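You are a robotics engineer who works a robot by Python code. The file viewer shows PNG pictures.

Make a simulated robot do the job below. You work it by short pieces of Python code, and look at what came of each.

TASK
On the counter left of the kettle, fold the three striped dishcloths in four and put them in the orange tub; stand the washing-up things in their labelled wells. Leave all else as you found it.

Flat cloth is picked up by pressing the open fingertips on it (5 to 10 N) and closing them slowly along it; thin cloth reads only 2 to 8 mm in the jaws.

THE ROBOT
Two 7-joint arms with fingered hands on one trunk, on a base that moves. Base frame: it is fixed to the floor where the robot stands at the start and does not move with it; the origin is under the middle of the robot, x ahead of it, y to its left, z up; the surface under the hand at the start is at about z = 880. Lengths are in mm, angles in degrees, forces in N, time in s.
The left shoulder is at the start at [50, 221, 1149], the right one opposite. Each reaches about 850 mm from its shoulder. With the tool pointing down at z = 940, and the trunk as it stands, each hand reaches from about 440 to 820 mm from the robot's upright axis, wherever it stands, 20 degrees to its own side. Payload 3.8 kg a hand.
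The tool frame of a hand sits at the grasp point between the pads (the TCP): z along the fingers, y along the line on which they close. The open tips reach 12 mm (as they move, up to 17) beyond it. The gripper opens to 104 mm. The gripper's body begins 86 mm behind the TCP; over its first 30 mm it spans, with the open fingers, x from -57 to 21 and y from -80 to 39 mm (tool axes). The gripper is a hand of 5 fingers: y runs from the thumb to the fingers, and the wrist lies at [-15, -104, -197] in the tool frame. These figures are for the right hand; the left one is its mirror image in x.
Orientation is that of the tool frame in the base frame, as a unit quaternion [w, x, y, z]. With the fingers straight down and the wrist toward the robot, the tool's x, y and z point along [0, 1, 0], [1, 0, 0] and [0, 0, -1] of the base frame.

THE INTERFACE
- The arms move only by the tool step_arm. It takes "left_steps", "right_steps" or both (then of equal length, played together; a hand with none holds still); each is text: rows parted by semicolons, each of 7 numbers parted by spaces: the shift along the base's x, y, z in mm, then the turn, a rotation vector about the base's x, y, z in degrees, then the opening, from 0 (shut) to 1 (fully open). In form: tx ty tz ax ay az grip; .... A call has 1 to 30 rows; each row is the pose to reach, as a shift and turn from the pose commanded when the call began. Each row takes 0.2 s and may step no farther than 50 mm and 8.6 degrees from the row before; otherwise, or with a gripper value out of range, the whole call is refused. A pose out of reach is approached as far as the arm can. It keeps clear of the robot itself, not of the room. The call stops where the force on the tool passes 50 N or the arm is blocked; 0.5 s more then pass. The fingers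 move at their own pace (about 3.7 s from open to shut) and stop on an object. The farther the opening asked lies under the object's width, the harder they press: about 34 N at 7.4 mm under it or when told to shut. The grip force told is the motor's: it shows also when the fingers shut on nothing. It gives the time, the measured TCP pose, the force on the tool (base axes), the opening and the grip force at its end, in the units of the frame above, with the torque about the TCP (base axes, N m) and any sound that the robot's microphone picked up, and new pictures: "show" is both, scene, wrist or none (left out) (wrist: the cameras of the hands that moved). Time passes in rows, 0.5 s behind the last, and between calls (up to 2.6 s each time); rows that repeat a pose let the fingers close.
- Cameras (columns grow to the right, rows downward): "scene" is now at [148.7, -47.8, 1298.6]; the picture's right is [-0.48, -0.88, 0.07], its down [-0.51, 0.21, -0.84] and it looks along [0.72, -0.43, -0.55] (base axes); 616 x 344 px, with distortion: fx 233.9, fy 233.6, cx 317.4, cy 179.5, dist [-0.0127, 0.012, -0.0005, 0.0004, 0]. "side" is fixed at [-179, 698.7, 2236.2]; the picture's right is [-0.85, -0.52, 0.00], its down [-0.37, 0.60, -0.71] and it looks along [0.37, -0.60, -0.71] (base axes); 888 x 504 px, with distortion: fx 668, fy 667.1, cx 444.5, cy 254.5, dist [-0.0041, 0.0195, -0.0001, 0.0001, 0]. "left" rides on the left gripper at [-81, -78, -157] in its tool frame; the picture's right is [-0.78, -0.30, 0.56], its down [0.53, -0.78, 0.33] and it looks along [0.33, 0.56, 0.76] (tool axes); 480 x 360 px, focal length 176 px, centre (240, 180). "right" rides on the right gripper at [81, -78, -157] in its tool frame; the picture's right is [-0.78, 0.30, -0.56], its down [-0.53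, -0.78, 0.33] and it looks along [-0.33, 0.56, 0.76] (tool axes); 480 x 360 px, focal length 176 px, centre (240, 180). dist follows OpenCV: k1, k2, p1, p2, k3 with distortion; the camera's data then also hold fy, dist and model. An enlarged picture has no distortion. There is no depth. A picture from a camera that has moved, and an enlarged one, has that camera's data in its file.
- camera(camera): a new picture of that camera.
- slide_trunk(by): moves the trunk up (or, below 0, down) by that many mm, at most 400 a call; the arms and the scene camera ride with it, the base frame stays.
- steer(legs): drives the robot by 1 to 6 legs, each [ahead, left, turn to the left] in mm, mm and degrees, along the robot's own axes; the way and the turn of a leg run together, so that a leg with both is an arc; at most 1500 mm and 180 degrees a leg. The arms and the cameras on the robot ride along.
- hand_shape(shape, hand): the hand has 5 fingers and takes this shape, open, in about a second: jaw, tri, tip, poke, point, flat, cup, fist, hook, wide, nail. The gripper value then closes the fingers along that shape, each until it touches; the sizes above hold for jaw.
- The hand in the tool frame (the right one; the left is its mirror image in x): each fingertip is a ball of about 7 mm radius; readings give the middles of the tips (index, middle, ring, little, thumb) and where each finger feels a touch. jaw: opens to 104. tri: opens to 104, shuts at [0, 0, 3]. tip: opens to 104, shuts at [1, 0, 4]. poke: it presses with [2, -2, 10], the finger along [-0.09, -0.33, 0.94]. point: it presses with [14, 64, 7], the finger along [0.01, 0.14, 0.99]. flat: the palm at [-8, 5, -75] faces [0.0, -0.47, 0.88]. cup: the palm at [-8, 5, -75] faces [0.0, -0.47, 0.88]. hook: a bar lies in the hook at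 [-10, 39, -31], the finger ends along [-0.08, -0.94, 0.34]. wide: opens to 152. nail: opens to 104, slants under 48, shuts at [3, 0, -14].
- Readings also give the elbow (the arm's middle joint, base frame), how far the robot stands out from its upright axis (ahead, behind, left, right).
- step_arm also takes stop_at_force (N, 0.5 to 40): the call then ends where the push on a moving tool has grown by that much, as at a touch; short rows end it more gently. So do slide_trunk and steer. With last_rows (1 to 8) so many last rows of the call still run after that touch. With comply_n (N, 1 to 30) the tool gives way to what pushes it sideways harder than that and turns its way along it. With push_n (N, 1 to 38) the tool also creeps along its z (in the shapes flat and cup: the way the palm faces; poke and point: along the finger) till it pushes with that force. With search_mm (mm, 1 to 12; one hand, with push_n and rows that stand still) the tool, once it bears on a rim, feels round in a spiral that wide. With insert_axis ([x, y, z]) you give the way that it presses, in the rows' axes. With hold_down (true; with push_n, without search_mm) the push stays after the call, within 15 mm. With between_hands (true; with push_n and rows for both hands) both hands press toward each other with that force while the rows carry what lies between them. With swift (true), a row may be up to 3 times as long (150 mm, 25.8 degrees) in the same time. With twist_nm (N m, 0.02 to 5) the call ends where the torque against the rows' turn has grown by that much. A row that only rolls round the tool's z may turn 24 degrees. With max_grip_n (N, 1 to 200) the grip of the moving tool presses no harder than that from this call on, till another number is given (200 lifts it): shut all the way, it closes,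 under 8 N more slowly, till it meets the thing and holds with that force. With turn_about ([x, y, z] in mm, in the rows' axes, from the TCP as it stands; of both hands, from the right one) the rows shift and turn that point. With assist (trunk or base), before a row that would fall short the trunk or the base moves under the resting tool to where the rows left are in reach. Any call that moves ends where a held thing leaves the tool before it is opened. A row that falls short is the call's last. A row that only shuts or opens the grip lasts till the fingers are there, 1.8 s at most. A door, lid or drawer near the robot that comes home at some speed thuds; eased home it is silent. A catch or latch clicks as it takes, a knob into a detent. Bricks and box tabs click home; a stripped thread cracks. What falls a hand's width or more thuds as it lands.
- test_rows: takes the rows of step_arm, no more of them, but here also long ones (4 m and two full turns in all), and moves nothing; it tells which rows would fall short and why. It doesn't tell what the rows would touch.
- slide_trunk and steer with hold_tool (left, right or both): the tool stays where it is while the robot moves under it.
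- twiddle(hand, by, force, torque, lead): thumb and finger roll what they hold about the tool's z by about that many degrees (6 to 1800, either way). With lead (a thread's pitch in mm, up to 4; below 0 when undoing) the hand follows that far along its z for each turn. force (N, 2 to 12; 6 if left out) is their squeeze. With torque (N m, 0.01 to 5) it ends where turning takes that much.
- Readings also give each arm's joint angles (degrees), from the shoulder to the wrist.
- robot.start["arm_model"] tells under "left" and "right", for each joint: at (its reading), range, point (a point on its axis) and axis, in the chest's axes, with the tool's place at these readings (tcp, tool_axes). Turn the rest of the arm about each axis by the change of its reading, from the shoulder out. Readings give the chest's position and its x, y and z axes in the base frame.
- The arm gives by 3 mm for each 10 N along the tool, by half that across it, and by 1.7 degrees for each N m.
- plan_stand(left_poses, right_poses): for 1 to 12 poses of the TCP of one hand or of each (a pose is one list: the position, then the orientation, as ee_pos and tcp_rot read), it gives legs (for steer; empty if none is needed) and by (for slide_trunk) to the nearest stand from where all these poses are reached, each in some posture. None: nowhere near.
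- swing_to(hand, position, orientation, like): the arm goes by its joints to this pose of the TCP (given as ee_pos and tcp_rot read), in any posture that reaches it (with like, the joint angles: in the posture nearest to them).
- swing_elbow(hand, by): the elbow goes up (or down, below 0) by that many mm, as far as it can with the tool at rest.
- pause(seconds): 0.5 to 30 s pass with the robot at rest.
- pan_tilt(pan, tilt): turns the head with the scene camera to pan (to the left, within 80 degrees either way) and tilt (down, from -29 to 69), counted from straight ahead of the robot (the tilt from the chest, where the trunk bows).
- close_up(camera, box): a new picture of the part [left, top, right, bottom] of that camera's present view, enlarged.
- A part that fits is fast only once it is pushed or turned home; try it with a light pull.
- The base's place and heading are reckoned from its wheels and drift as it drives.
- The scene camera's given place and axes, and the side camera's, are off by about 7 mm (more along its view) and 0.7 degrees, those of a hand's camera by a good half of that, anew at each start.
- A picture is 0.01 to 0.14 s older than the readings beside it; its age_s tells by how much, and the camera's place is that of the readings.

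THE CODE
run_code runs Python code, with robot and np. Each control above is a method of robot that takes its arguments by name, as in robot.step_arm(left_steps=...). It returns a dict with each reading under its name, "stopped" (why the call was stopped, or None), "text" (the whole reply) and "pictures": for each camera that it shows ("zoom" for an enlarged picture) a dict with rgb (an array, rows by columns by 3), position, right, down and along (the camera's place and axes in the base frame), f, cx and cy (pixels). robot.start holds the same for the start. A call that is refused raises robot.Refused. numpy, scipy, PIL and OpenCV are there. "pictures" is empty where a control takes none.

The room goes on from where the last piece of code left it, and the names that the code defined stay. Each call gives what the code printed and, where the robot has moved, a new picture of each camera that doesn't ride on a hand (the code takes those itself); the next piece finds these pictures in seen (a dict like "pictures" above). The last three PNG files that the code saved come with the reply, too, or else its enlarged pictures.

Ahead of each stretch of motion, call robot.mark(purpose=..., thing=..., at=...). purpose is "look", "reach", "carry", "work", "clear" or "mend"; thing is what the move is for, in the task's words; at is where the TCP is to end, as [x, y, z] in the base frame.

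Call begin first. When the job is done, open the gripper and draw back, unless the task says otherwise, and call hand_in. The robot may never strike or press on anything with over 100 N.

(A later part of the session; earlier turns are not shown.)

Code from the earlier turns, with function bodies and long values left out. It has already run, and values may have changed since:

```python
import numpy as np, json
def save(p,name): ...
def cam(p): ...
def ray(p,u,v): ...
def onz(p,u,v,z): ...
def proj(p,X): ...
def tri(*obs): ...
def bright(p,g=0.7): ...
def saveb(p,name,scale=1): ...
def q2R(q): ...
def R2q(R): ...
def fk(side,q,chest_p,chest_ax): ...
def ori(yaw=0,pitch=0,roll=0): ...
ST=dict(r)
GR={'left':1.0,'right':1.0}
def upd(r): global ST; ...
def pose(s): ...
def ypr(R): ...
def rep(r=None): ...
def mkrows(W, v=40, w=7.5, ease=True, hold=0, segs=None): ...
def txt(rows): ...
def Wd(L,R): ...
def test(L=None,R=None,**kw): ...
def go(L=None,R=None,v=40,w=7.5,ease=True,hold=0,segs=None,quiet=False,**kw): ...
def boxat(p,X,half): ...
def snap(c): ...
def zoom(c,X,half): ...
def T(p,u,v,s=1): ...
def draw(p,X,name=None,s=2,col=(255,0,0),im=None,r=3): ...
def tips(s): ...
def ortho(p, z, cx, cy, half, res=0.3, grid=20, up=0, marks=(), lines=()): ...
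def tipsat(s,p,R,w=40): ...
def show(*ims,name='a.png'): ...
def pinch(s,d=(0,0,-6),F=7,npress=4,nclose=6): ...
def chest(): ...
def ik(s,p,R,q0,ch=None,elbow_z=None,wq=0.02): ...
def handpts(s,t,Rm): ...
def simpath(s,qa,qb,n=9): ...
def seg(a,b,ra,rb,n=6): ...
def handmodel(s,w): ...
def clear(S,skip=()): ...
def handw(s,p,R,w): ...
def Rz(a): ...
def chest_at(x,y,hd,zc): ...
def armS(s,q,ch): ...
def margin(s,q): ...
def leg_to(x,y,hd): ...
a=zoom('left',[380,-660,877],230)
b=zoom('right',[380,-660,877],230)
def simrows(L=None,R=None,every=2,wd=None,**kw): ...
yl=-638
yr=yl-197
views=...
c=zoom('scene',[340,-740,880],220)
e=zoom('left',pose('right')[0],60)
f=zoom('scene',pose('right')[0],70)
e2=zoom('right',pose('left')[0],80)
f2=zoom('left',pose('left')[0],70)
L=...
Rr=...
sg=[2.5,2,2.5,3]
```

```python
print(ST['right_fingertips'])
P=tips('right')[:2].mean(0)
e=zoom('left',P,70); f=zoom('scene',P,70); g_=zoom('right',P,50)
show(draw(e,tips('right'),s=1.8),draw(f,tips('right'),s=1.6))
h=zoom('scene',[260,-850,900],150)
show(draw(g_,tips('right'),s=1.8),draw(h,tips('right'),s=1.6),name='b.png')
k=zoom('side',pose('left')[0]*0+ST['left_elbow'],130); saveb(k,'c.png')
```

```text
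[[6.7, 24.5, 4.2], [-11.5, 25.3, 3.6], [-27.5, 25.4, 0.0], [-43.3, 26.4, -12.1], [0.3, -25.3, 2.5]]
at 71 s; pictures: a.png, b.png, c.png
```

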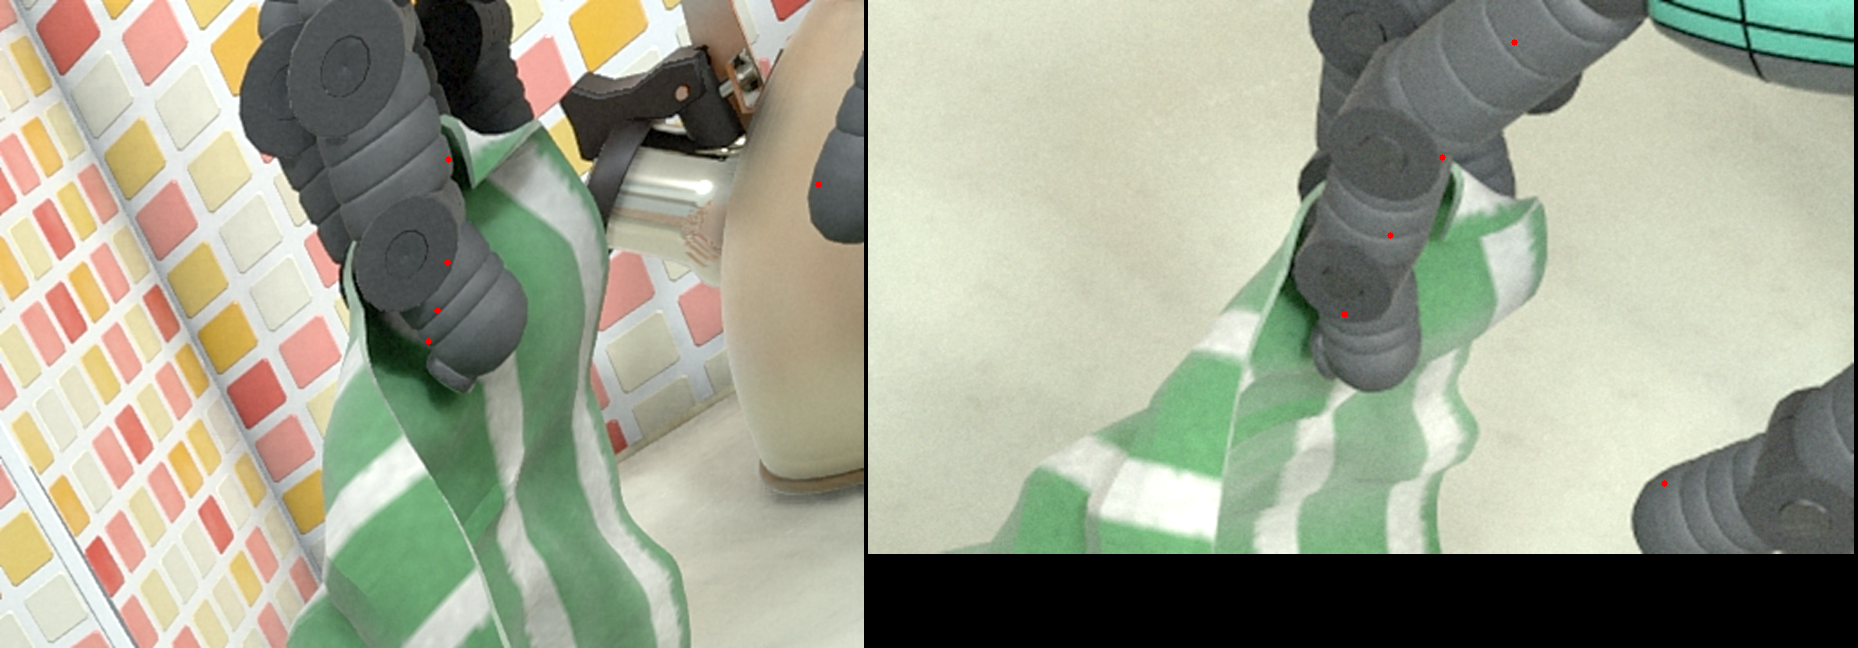

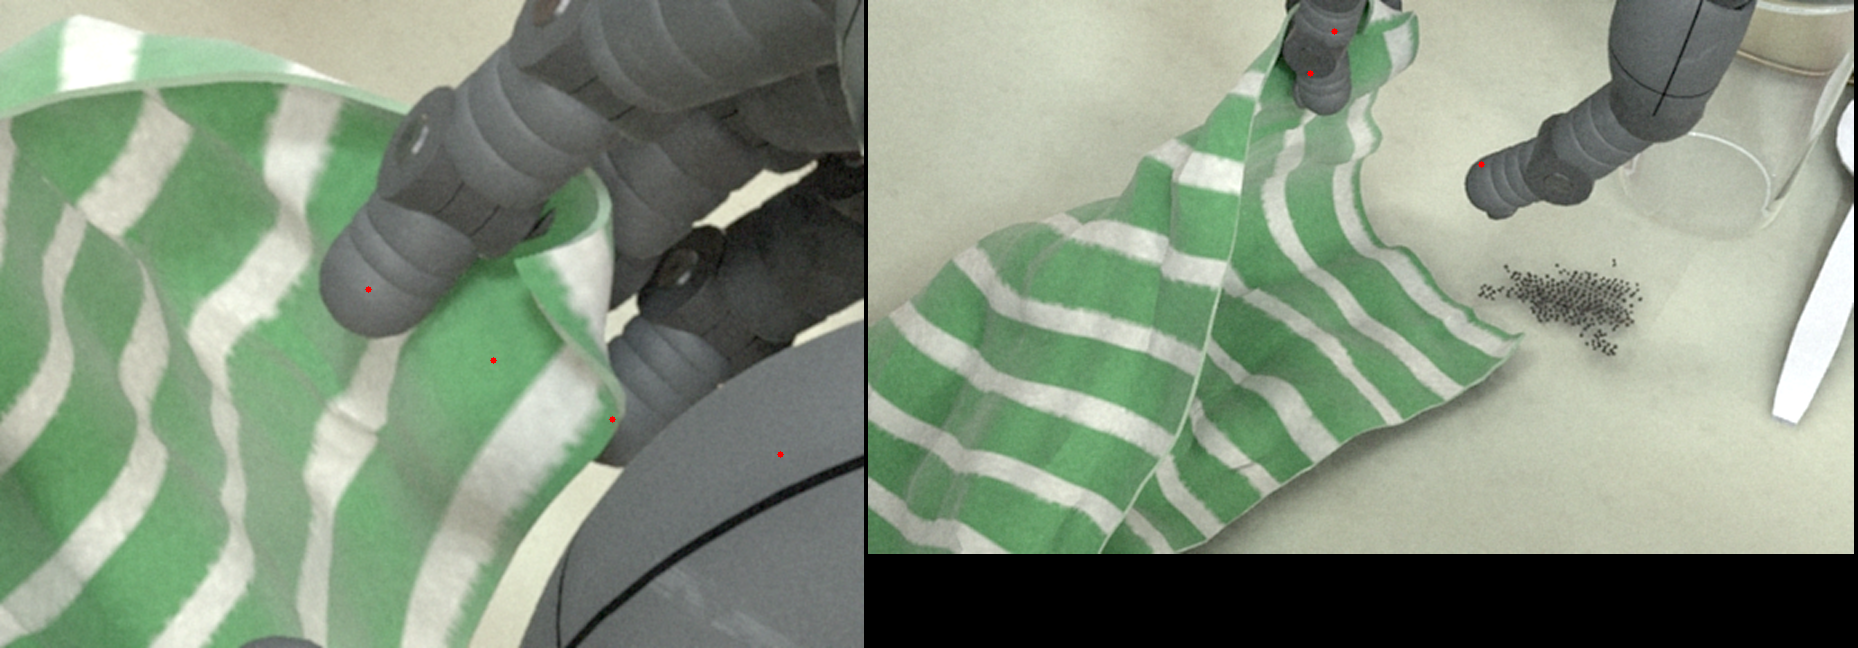

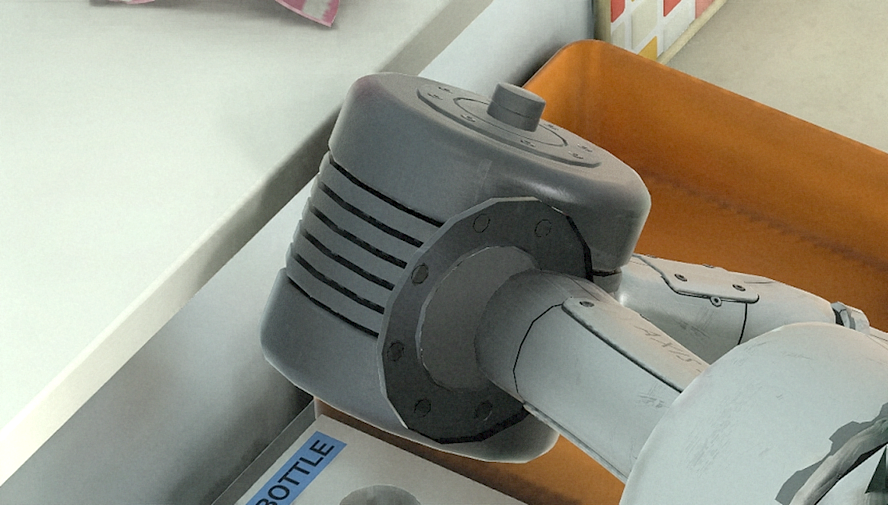

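```python
def armS(s,q,ch):
    P,t,Rm=fk(s,q,*ch)
    return np.array(seg(P[1],P[3],55,40,5)+[(*P[3],58)]+seg(P[3],P[5],35,28,7)+[(*P[5],45)])
L=[([325,-680,965],ori(-70,15),0.7),([310,-742,950],ori(-95,0),0.78),([308,-745,930],ori(-100,0),0.78)]
Rr=[([240,-825,985],ori(2,16),0.34),([222,-845,945],ori(-2,12),0.34),([212,-850,925],ori(-5,10),0.34)]
test(L,Rr,v=22); simrows(L,Rr,v=22)
def handgap(pl,Rl,wl,pr_,Rr_,wr):
    A=handw('left',pl,Rl,wl);B=handw('right',pr_,Rr_,wr)
    D=np.linalg.norm(A[:,None,:3]-B[None,:,:3],axis=2)-A[:,None,3]-B[None,:,3]
    return D.min().round(0),np.unravel_index(D.argmin(),D.shape)
print(handgap(L[-1][0],L[-1][1],80,Rr[-1][0],Rr[-1][1],35))
print(tipsat('left',L[-1][0],L[-1][1],80))
```

```text
12 rows: every row is in reach
left arm [('ushelf', (-9, 0)), ('brk1', (168, 0))] hand [('counter', (41, 11, 9)), ('tubF', (97, 0, 27)), ('tubR', (98, 2, 27))] mrg 18 elb [ 372. -333. 1228.]
right arm [('glass', (126, 11)), ('kettle', (152, 10))] hand [('counter', (33, 11, 36)), ('glass', (38, 11, 32)), ('kettle', (143, 11, 57))] mrg 48 elb [-197. -672. 1150.]
(np.float64(49.0), (np.int64(3), np.int64(3)))
[[ 293.8 -790.7  927. ]
 [ 310.6 -793.7  926. ]
 [ 326.2 -797.5  930. ]
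 [ 340.6 -802.   942. ]
 [ 316.2 -698.2  927. ]]
at 74 s; pictures: scene, side
```

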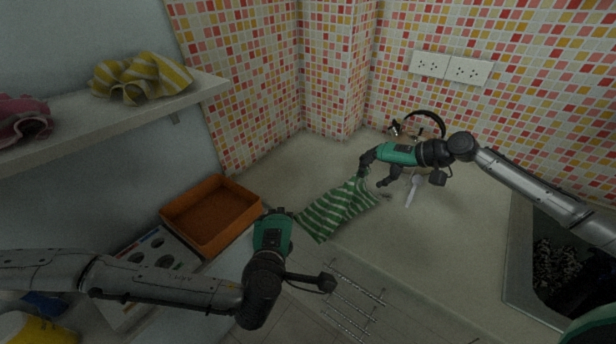

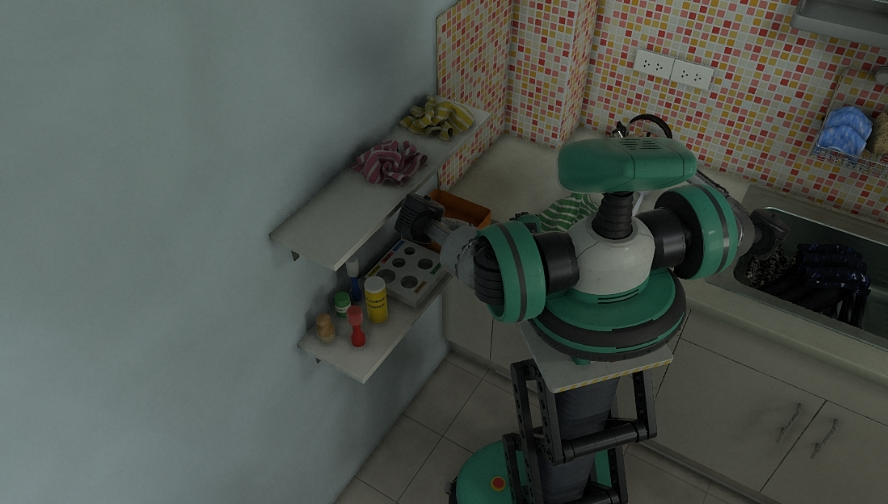

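```python
L=[([322,-660,975],ori(-70,17),0.7),([310,-735,965],ori(-95,2),0.78),([306,-745,928],ori(-100,0),0.78)]
Rr=[([232,-835,965],ori(0,14),0.34),([216,-848,935],ori(-4,11),0.34),([212,-850,925],ori(-5,10),0.34)]
robot.mark(purpose='mend',thing='green striped dishcloth',at=[212,-850,925])
r=go(L,Rr,v=22)
views([300,-770,890])
show(ortho(c,883,310,-760,150,res=0.47,up=-90),ortho(a,883,310,-760,150,res=0.47,up=-90),ortho(b,883,310,-760,150,res=0.47,up=-90),name='c.png')
```

```text
| left joints allow a turn about the tool's z of: [0.0, 0.0]
  | right joints allow a turn about the tool's z of: [150.0, -130.0]
L [ 304.9 -744.8  927.9] ypr [-99.8   0.4  -0.1] F [-0.1, 0.1, 0.0] w 84.2 gf 0.1 elb [372.0, -333.0, 1230.0] q [78, -5, -105, 54, 86, -34, 3]
R [ 212.2 -850.3  924.8] ypr [-5.1 10.1 -0. ] F [0.3, 0.2, 0.0] w 34.9 gf 0.2 elb [-197.0, -672.0, 1149.9] q [18, 58, -26, 88, 86, -42, -37]
t 76.8 base [40.0, -267.3, -41.4] trunk [-372.0, 84.0] chest [20.4, -249.9, 1301.9]
at 77 s; pictures: scene, side, a.png, b.png, c.png
```

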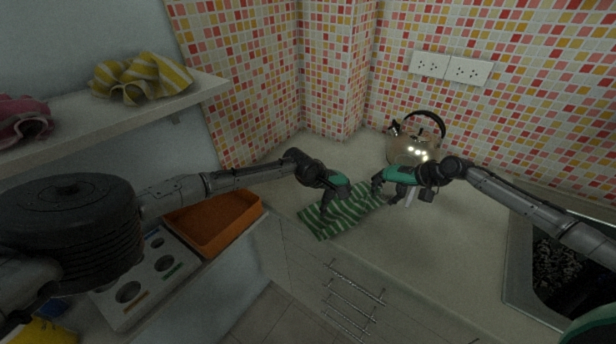

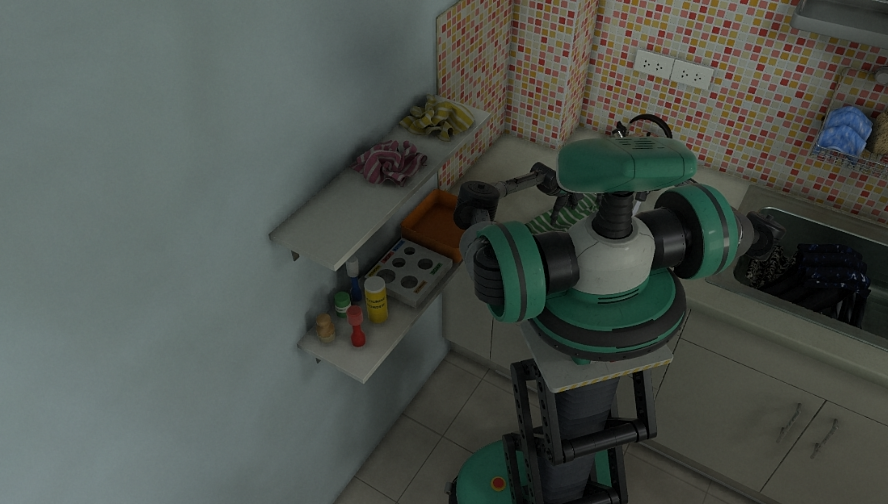

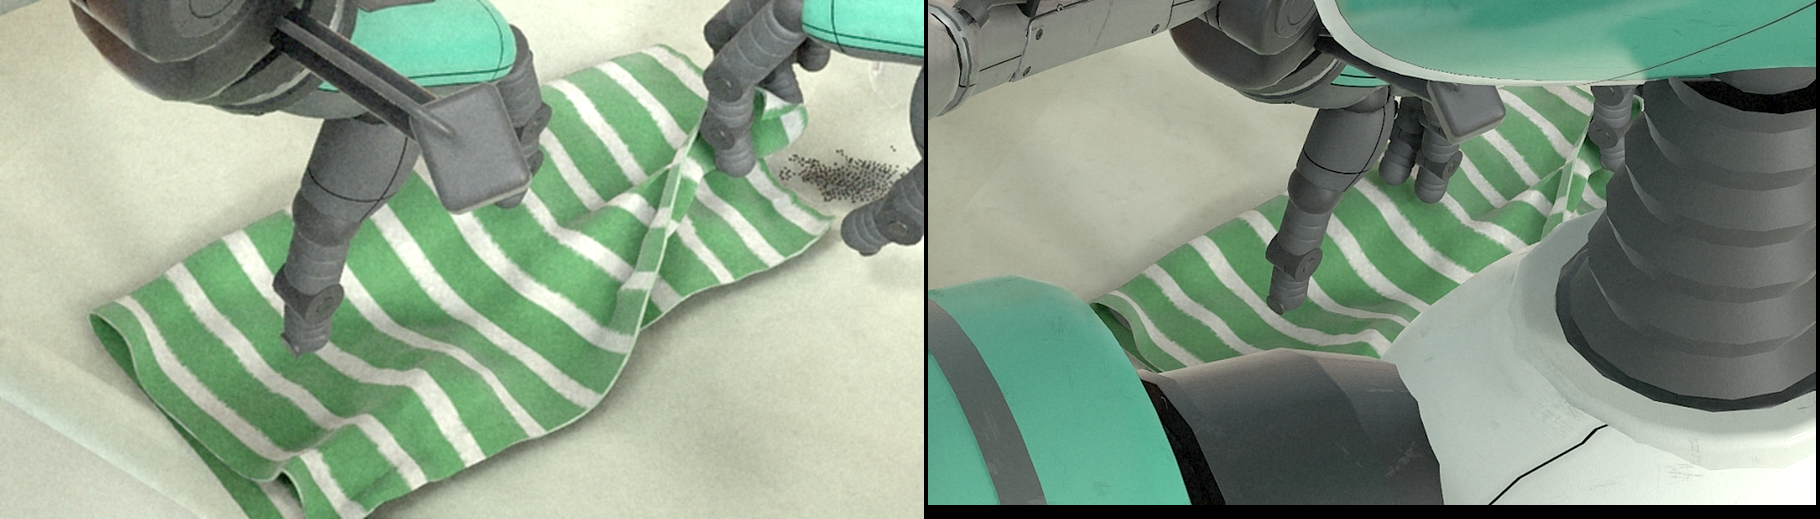

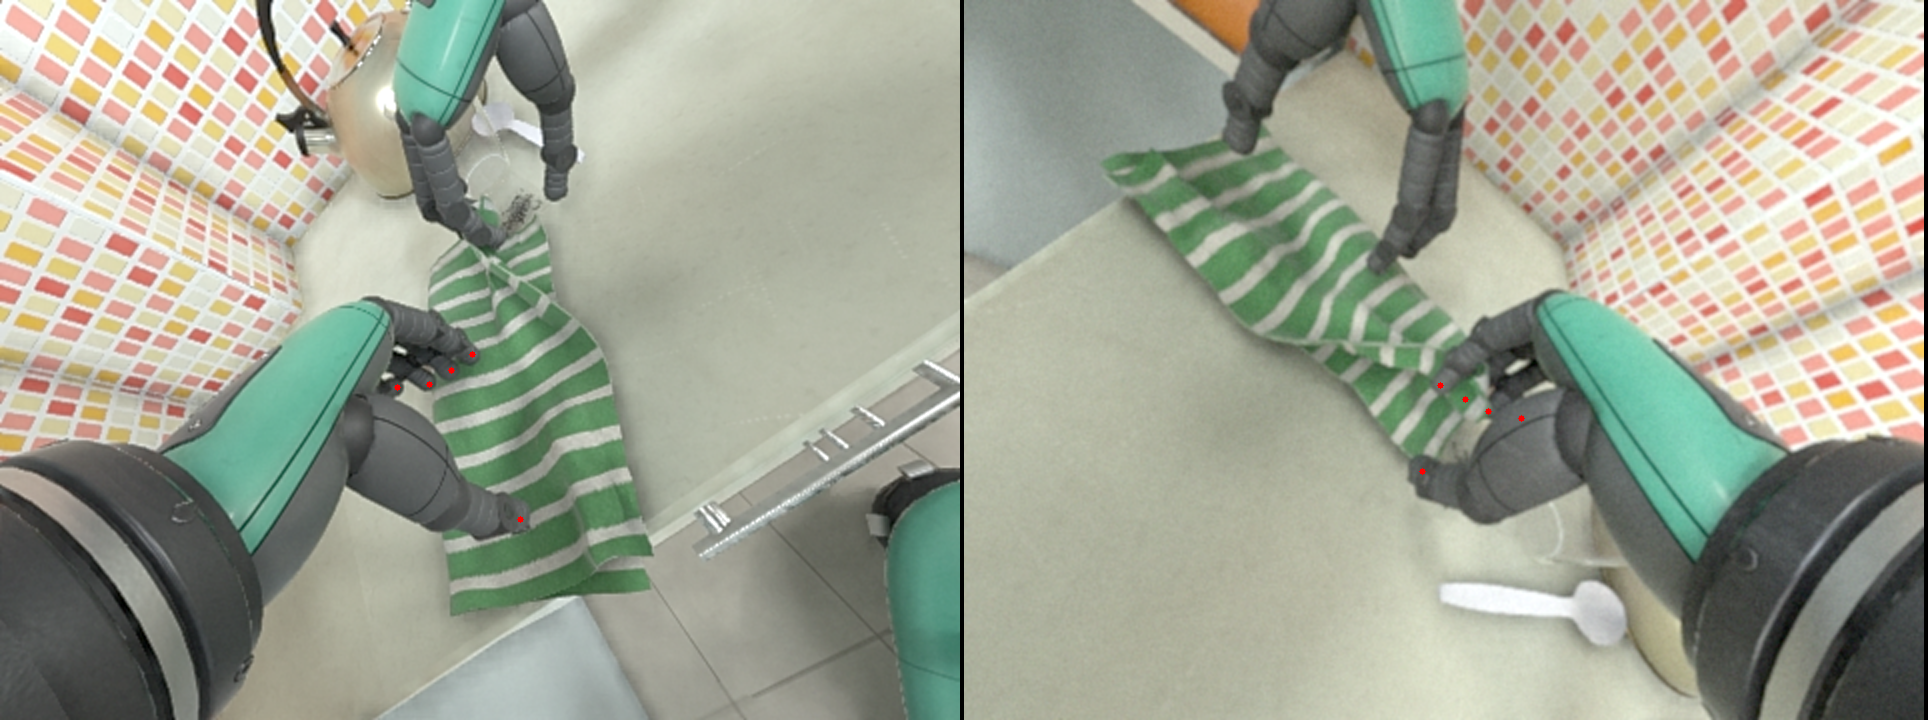

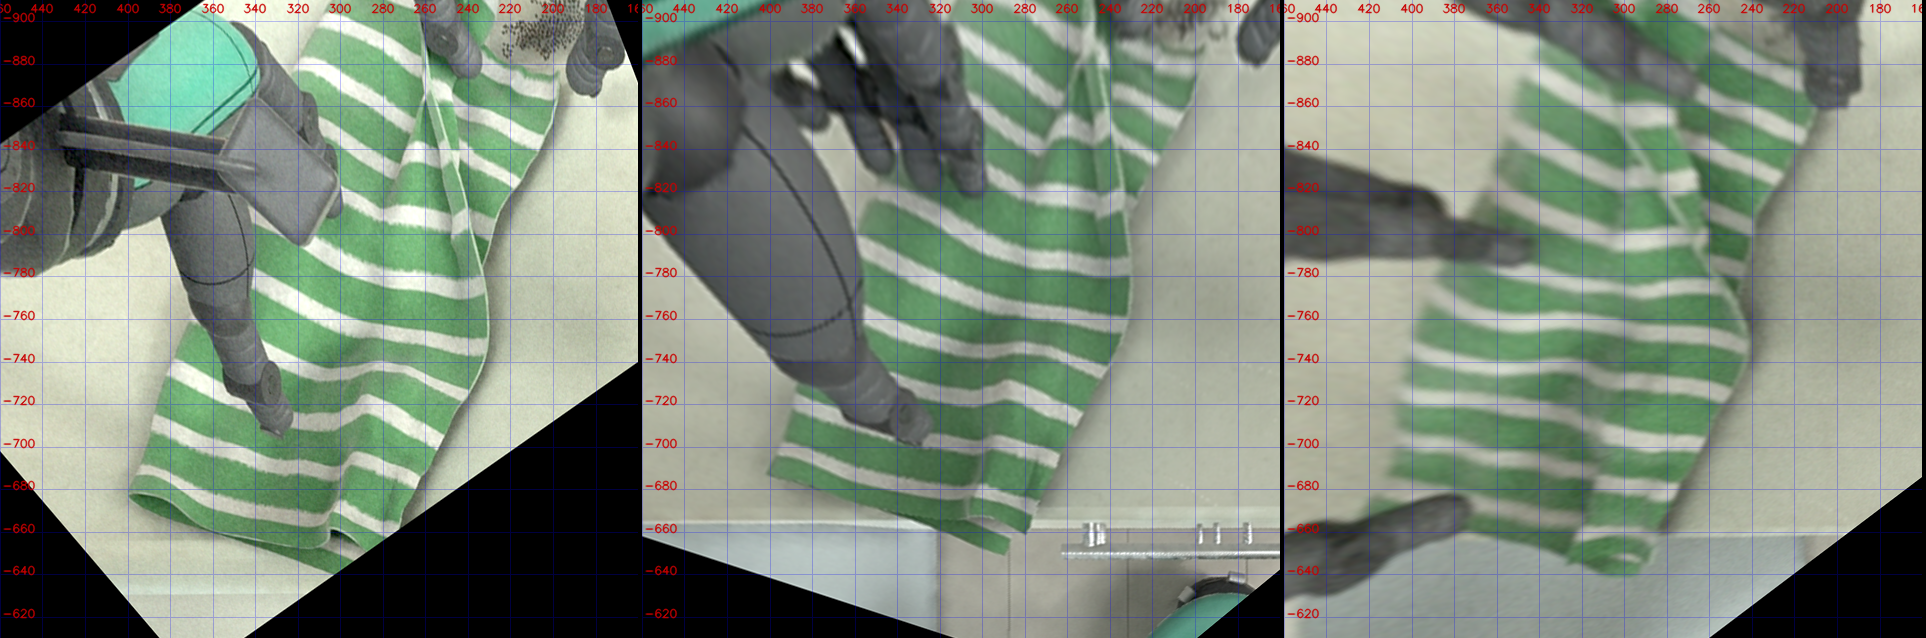

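```python
robot.mark(purpose='mend',thing='green striped dishcloth',at=[300,-760,892])
r=go([([301,-758,915],None,None),([300,-760,903],None,None)],None,v=14,quiet=True)
g=GR['left']
r=robot.step_arm(left_steps='; '.join(['0 0 -2 0 0 0 %.3f'%g]*5),push_n=6); rep(r); print(r['left_ft_torque'],r['left_fingertips'])
views([300,-770,890])
```

```text
| left_mean force: [0.09, 0.3, 2.77]
  | right_mean force: [0.2, 0.15, -0.06]
  | left joints allow a turn about the tool's z of: [0.0, 0.0]
L [ 300.6 -760.2  892.2] ypr [-100.2    0.2    0.2] F [0.2, 0.6, 7.5] w 69.4 gf 4.6 elb [329.1, -346.8, 1193.0] q [69, -12, -95, 38, 82, -36, -9]
R [ 211.6 -849.4  925.9] ypr [-5.2 10.2 -0.1] F [0.4, 0.2, 0.0] w 34.9 gf 0.1 elb [-198.0, -672.0, 1151.0] q [18, 58, -26, 88, 86, -42, -37]
t 80.2 base [40.0, -267.2, -41.4] trunk [-372.0, 84.0] chest [19.9, -248.8, 1302.3]
[0.09, -0.03, 0.01] [[-4.5, 39.9, 5.9], [10.6, 42.5, 4.4], [28.3, 43.3, 1.2], [42.4, 43.7, -13.1], [0.0, -32.9, 4.3]]
at 81 s; pictures: scene, side, a.png, b.png
```

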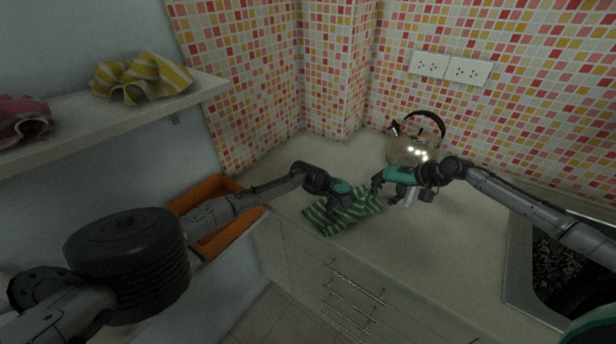

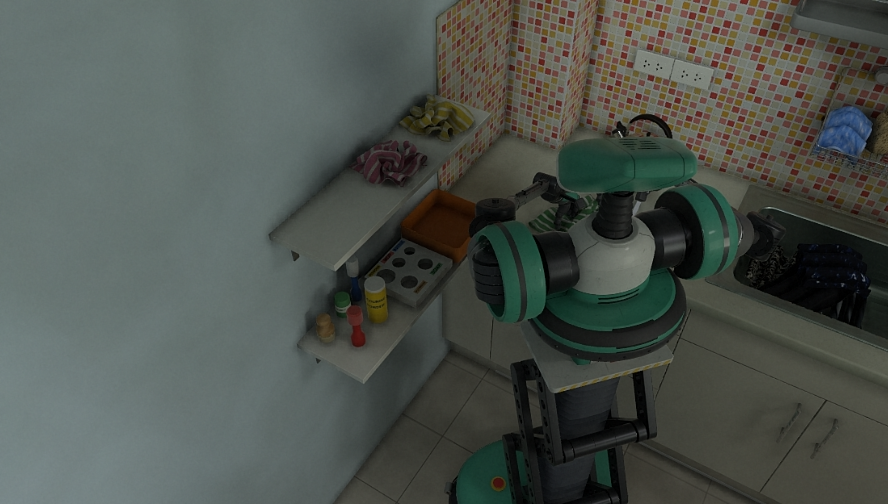

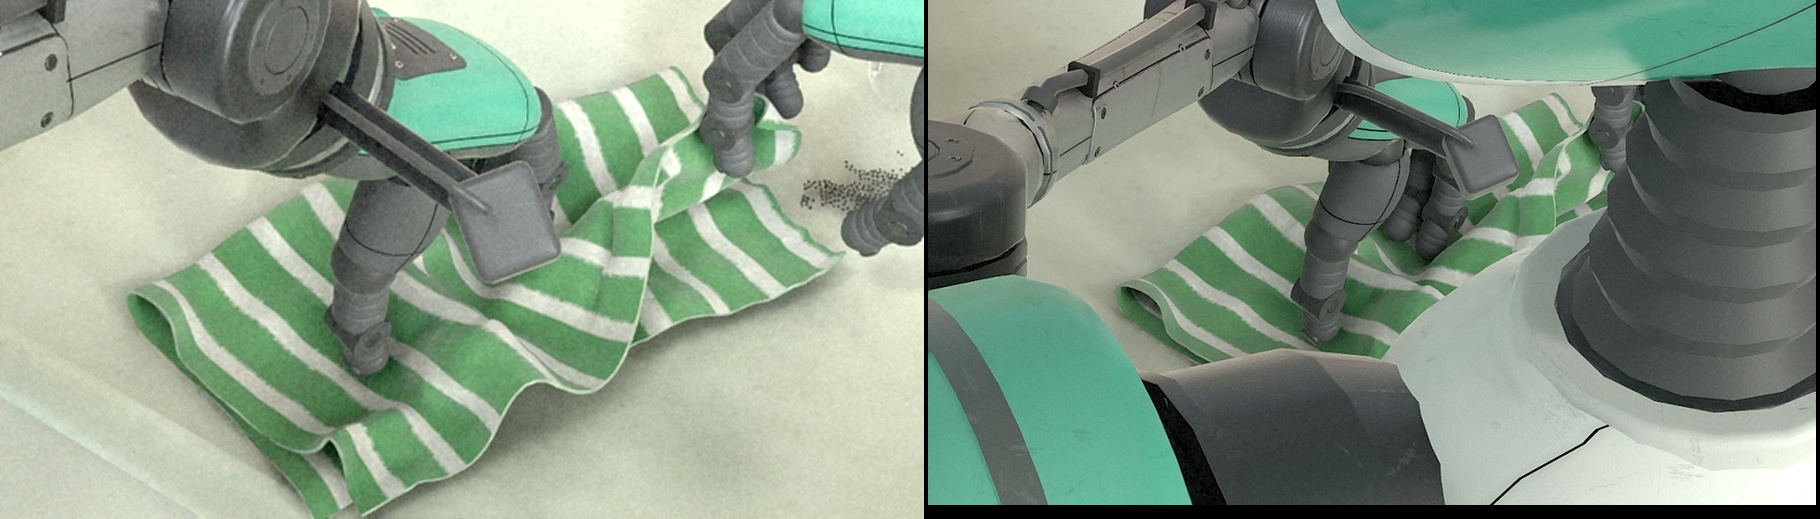

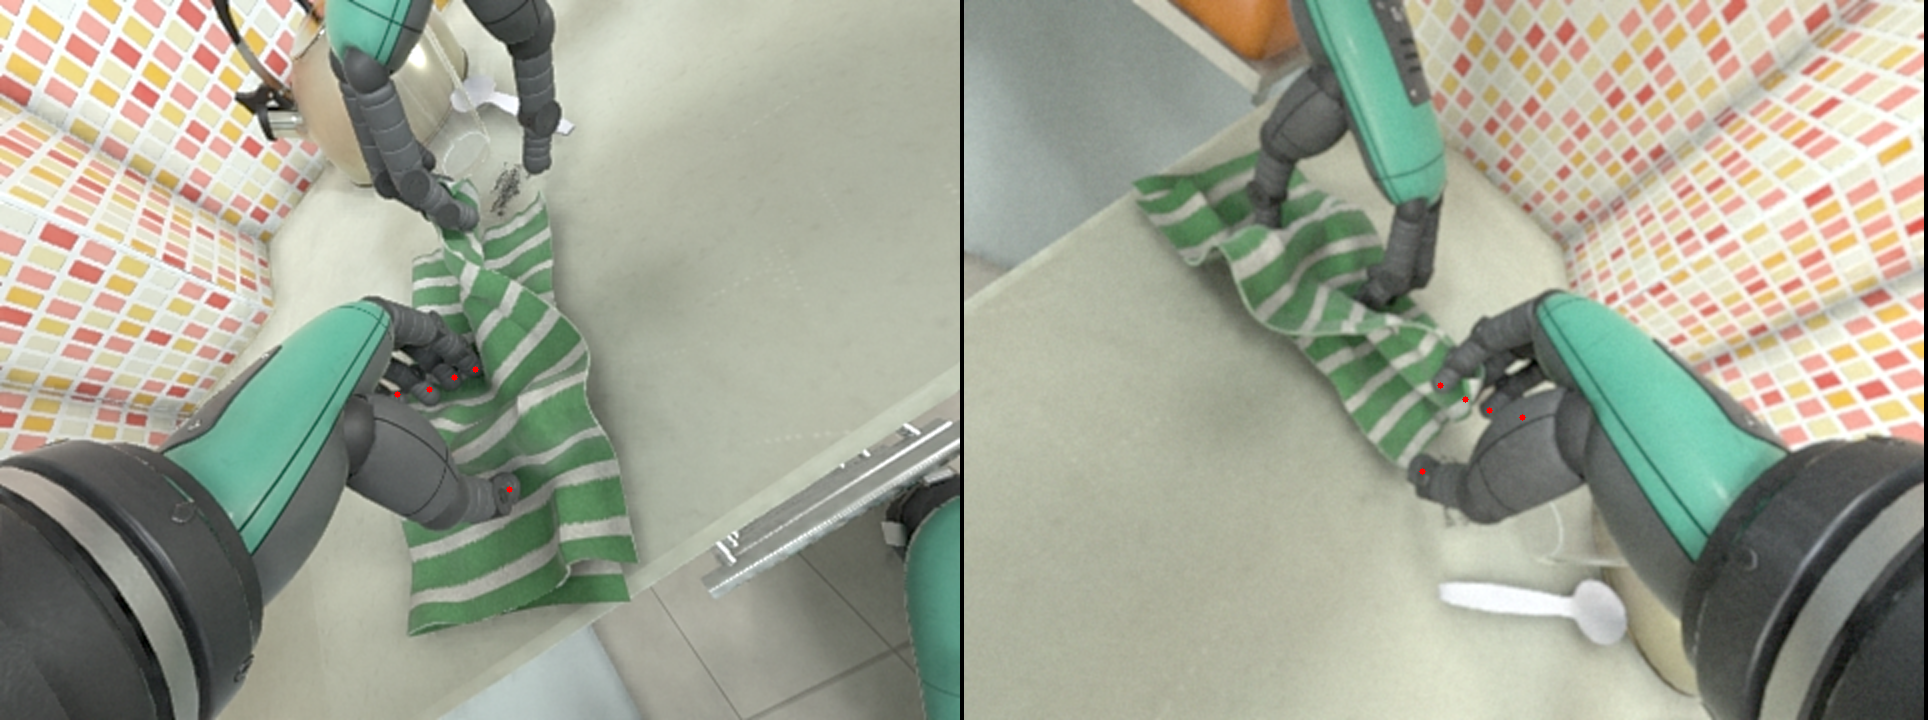

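```python
pL,RL=pose('left'); pR,RR=pose('right')
n=8; rl=[];rr=[]
sh=np.array([62,34,0.]); ang=20
for i in range(1,n+1):
    u=(1-np.cos(np.pi*i/n))/2; Q=Rz(ang*u)
    rl.append([*(sh*u),0,0,ang*u,0.78+0.05*u])
    q=pL+sh*u+Q.apply(pR-pL)-pR
    rr.append([*q,0,0,ang*u*0.5,GR['right']])
t=robot.test_rows(left_steps=txt(rl),right_steps=txt(rr)); print(t['text'].split('\n')[0], pR+rr[-1][:3])
if 'every row' in t['text']:
    robot.mark(purpose='mend',thing='green striped dishcloth',at=(pL+sh).tolist())
    r=robot.step_arm(left_steps=txt(rl),right_steps=txt(rr)); GR['left']=0.83; rep(r)
    views([350,-740,890])
    show(ortho(c,883,340,-740,150,res=0.47,up=-90),ortho(a,883,340,-740,150,res=0.47,up=-90),ortho(b,883,340,-740,150,res=0.47,up=-90),name='c.png')
```

```text
every row is in reach [ 309.5 -840.5  925.9]
  | left joints allow a turn about the tool's z of: [30.0, -60.0]
  | right joints allow a turn about the tool's z of: [170.0, -40.0]
L [ 363.  -727.5  891.2] ypr [-80.    0.5   0.1] F [0.0, -0.7, 5.0] w 52.8 gf 2.1 elb [379.9, -307.1, 1185.0] q [68, 0, -93, 55, 54, -40, 29]
R [ 309.5 -841.6  925.3] ypr [ 4.8 10.   0.3] F [0.3, 0.1, 0.0] w 34.9 gf 0.0 elb [-92.9, -679.0, 1128.0] q [37, 40, -34, 70, 83, -53, -48]
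t 86.3 base [40.0, -267.3, -41.4] trunk [-372.0, 84.0] chest [20.1, -249.4, 1301.8]
at 87 s; pictures: scene, side, a.png, b.png, c.png
```

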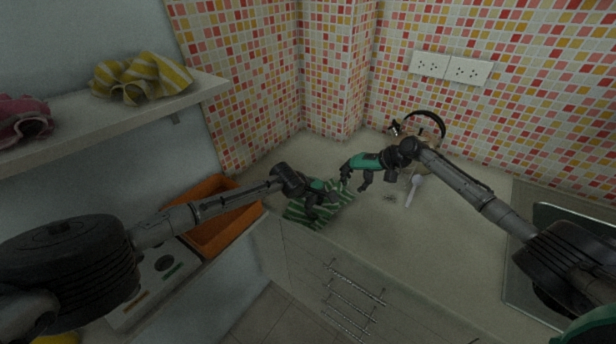

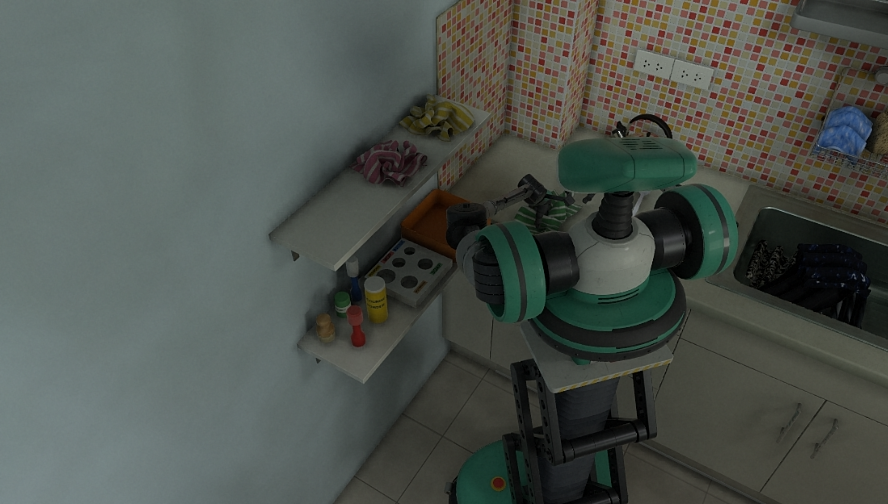

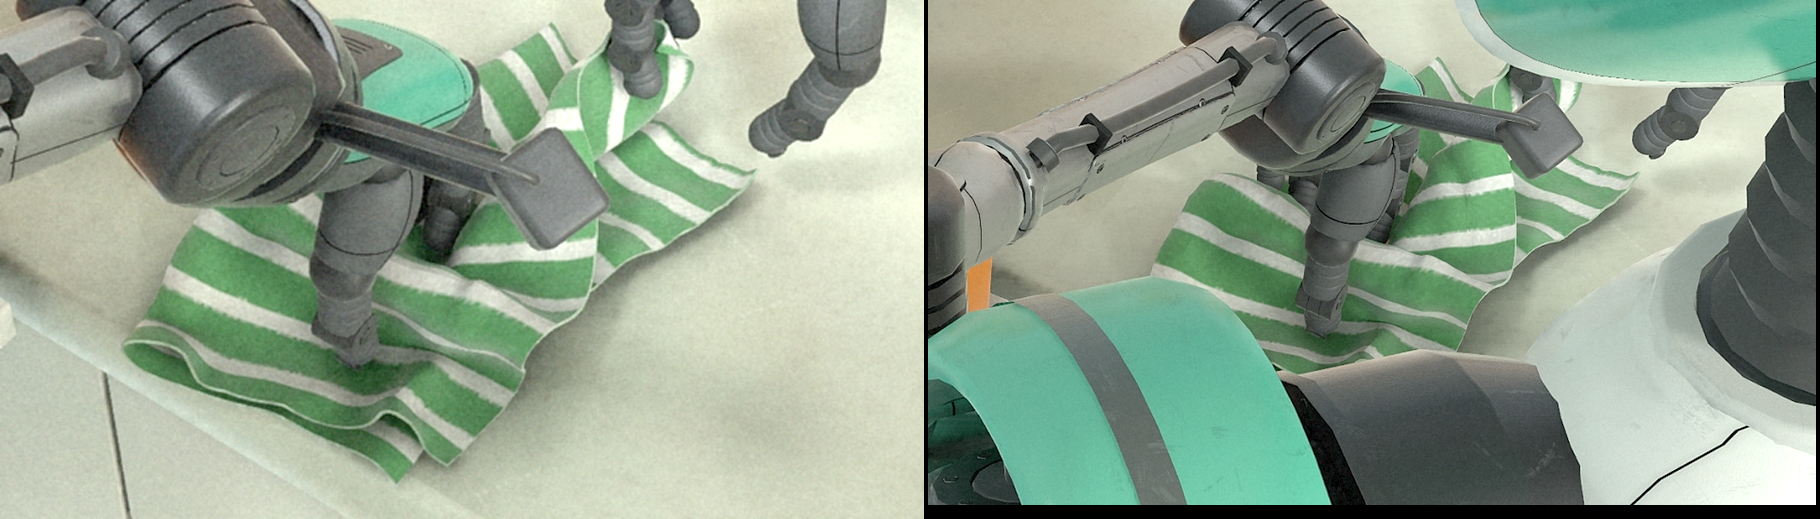

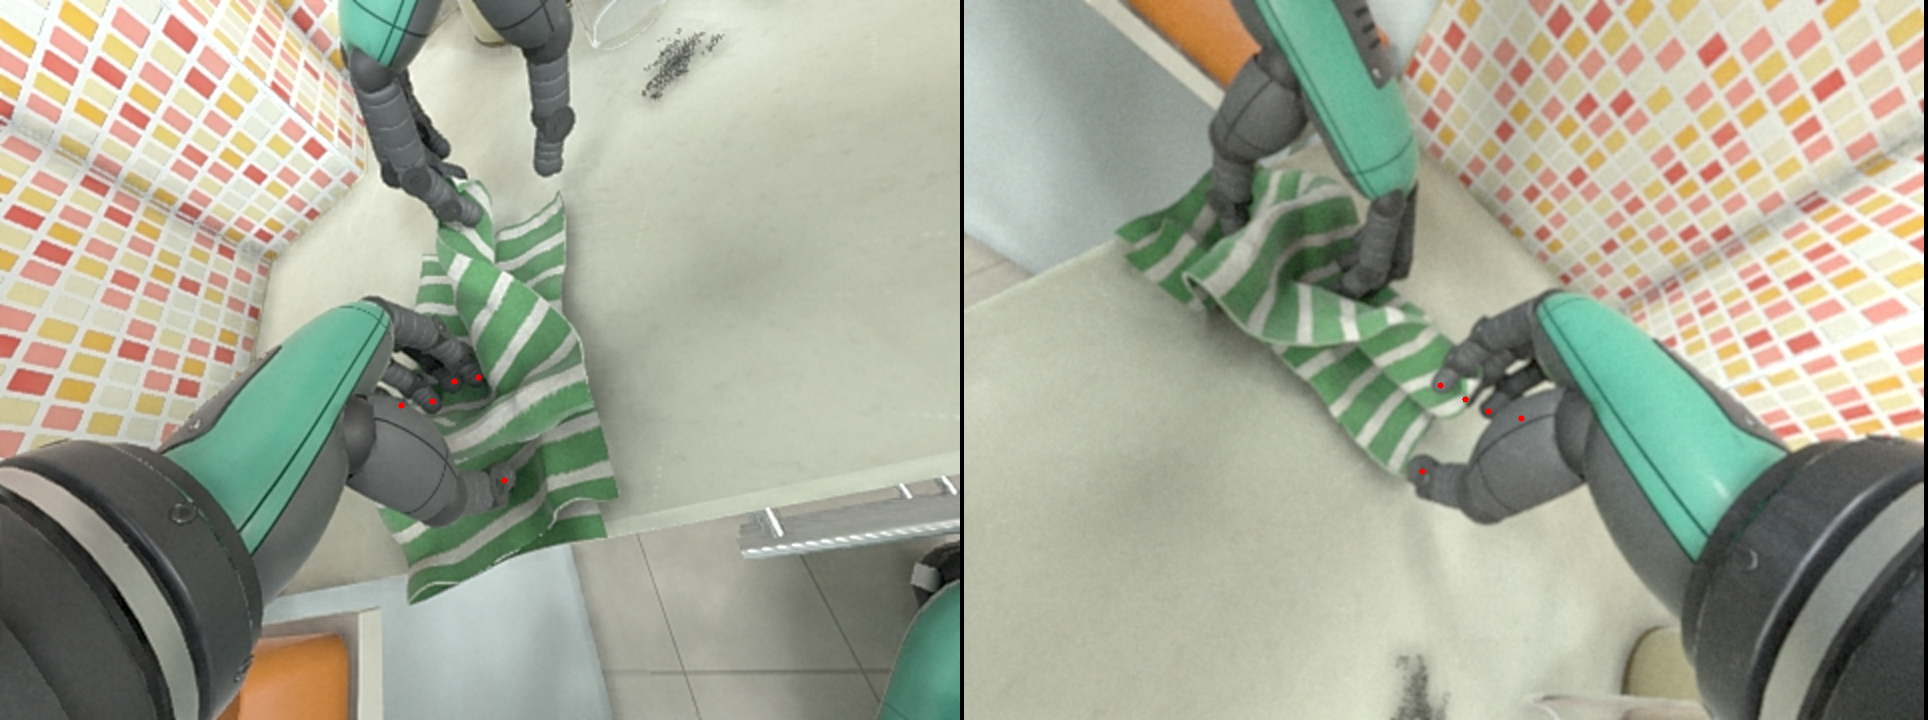

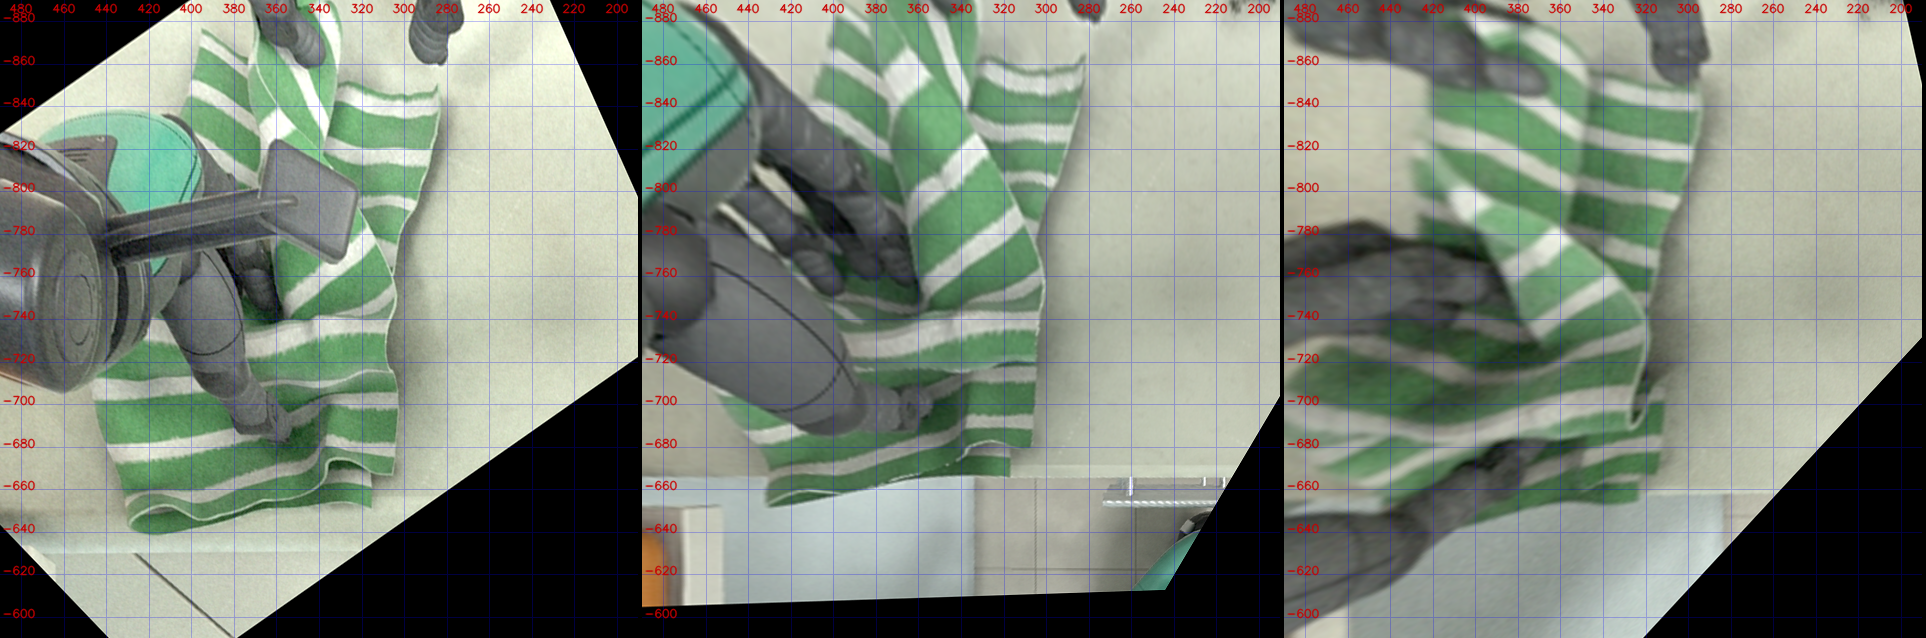

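```python
robot.mark(purpose='mend',thing='green striped dishcloth',at=[363,-728,891])
r=robot.step_arm(left_steps='0 0 0 0 0 0 0.9; 0 0 0 0 0 0 0.95; 0 0 0 0 0 0 0.95',push_n=7); GR['left']=0.95; rep(r); print(r['left_fingertips'])
views([350,-740,890])
```

```text
| left_mean force: [-0.15, 0.66, 5.81]
  | right_mean force: [0.25, 0.05, 0.07]
  | left joints allow a turn about the tool's z of: [10.0, -60.0]
L [ 361.8 -726.2  891.5] ypr [-80.    0.5   0.1] F [-0.4, 0.5, 8.8] w 93.4 gf 3.6 elb [380.1, -305.9, 1185.1] q [68, 1, -93, 55, 54, -40, 30]
R [ 309.1 -841.1  925.7] ypr [ 4.8 10.   0.2] F [0.2, 0.3, 0.0] w 34.9 gf 0.1 elb [-92.9, -679.0, 1128.0] q [37, 40, -34, 70, 83, -53, -48]
t 88.2 base [40.0, -267.3, -41.4] trunk [-372.0, 84.0] chest [19.5, -248.3, 1301.9]
[[-6.0, 47.9, 6.1], [11.5, 48.7, 4.6], [27.6, 49.4, 0.6], [43.1, 50.4, -14.8], [-0.2, -47.0, 5.5]]
at 88 s; pictures: scene, side, a.png, b.png
```

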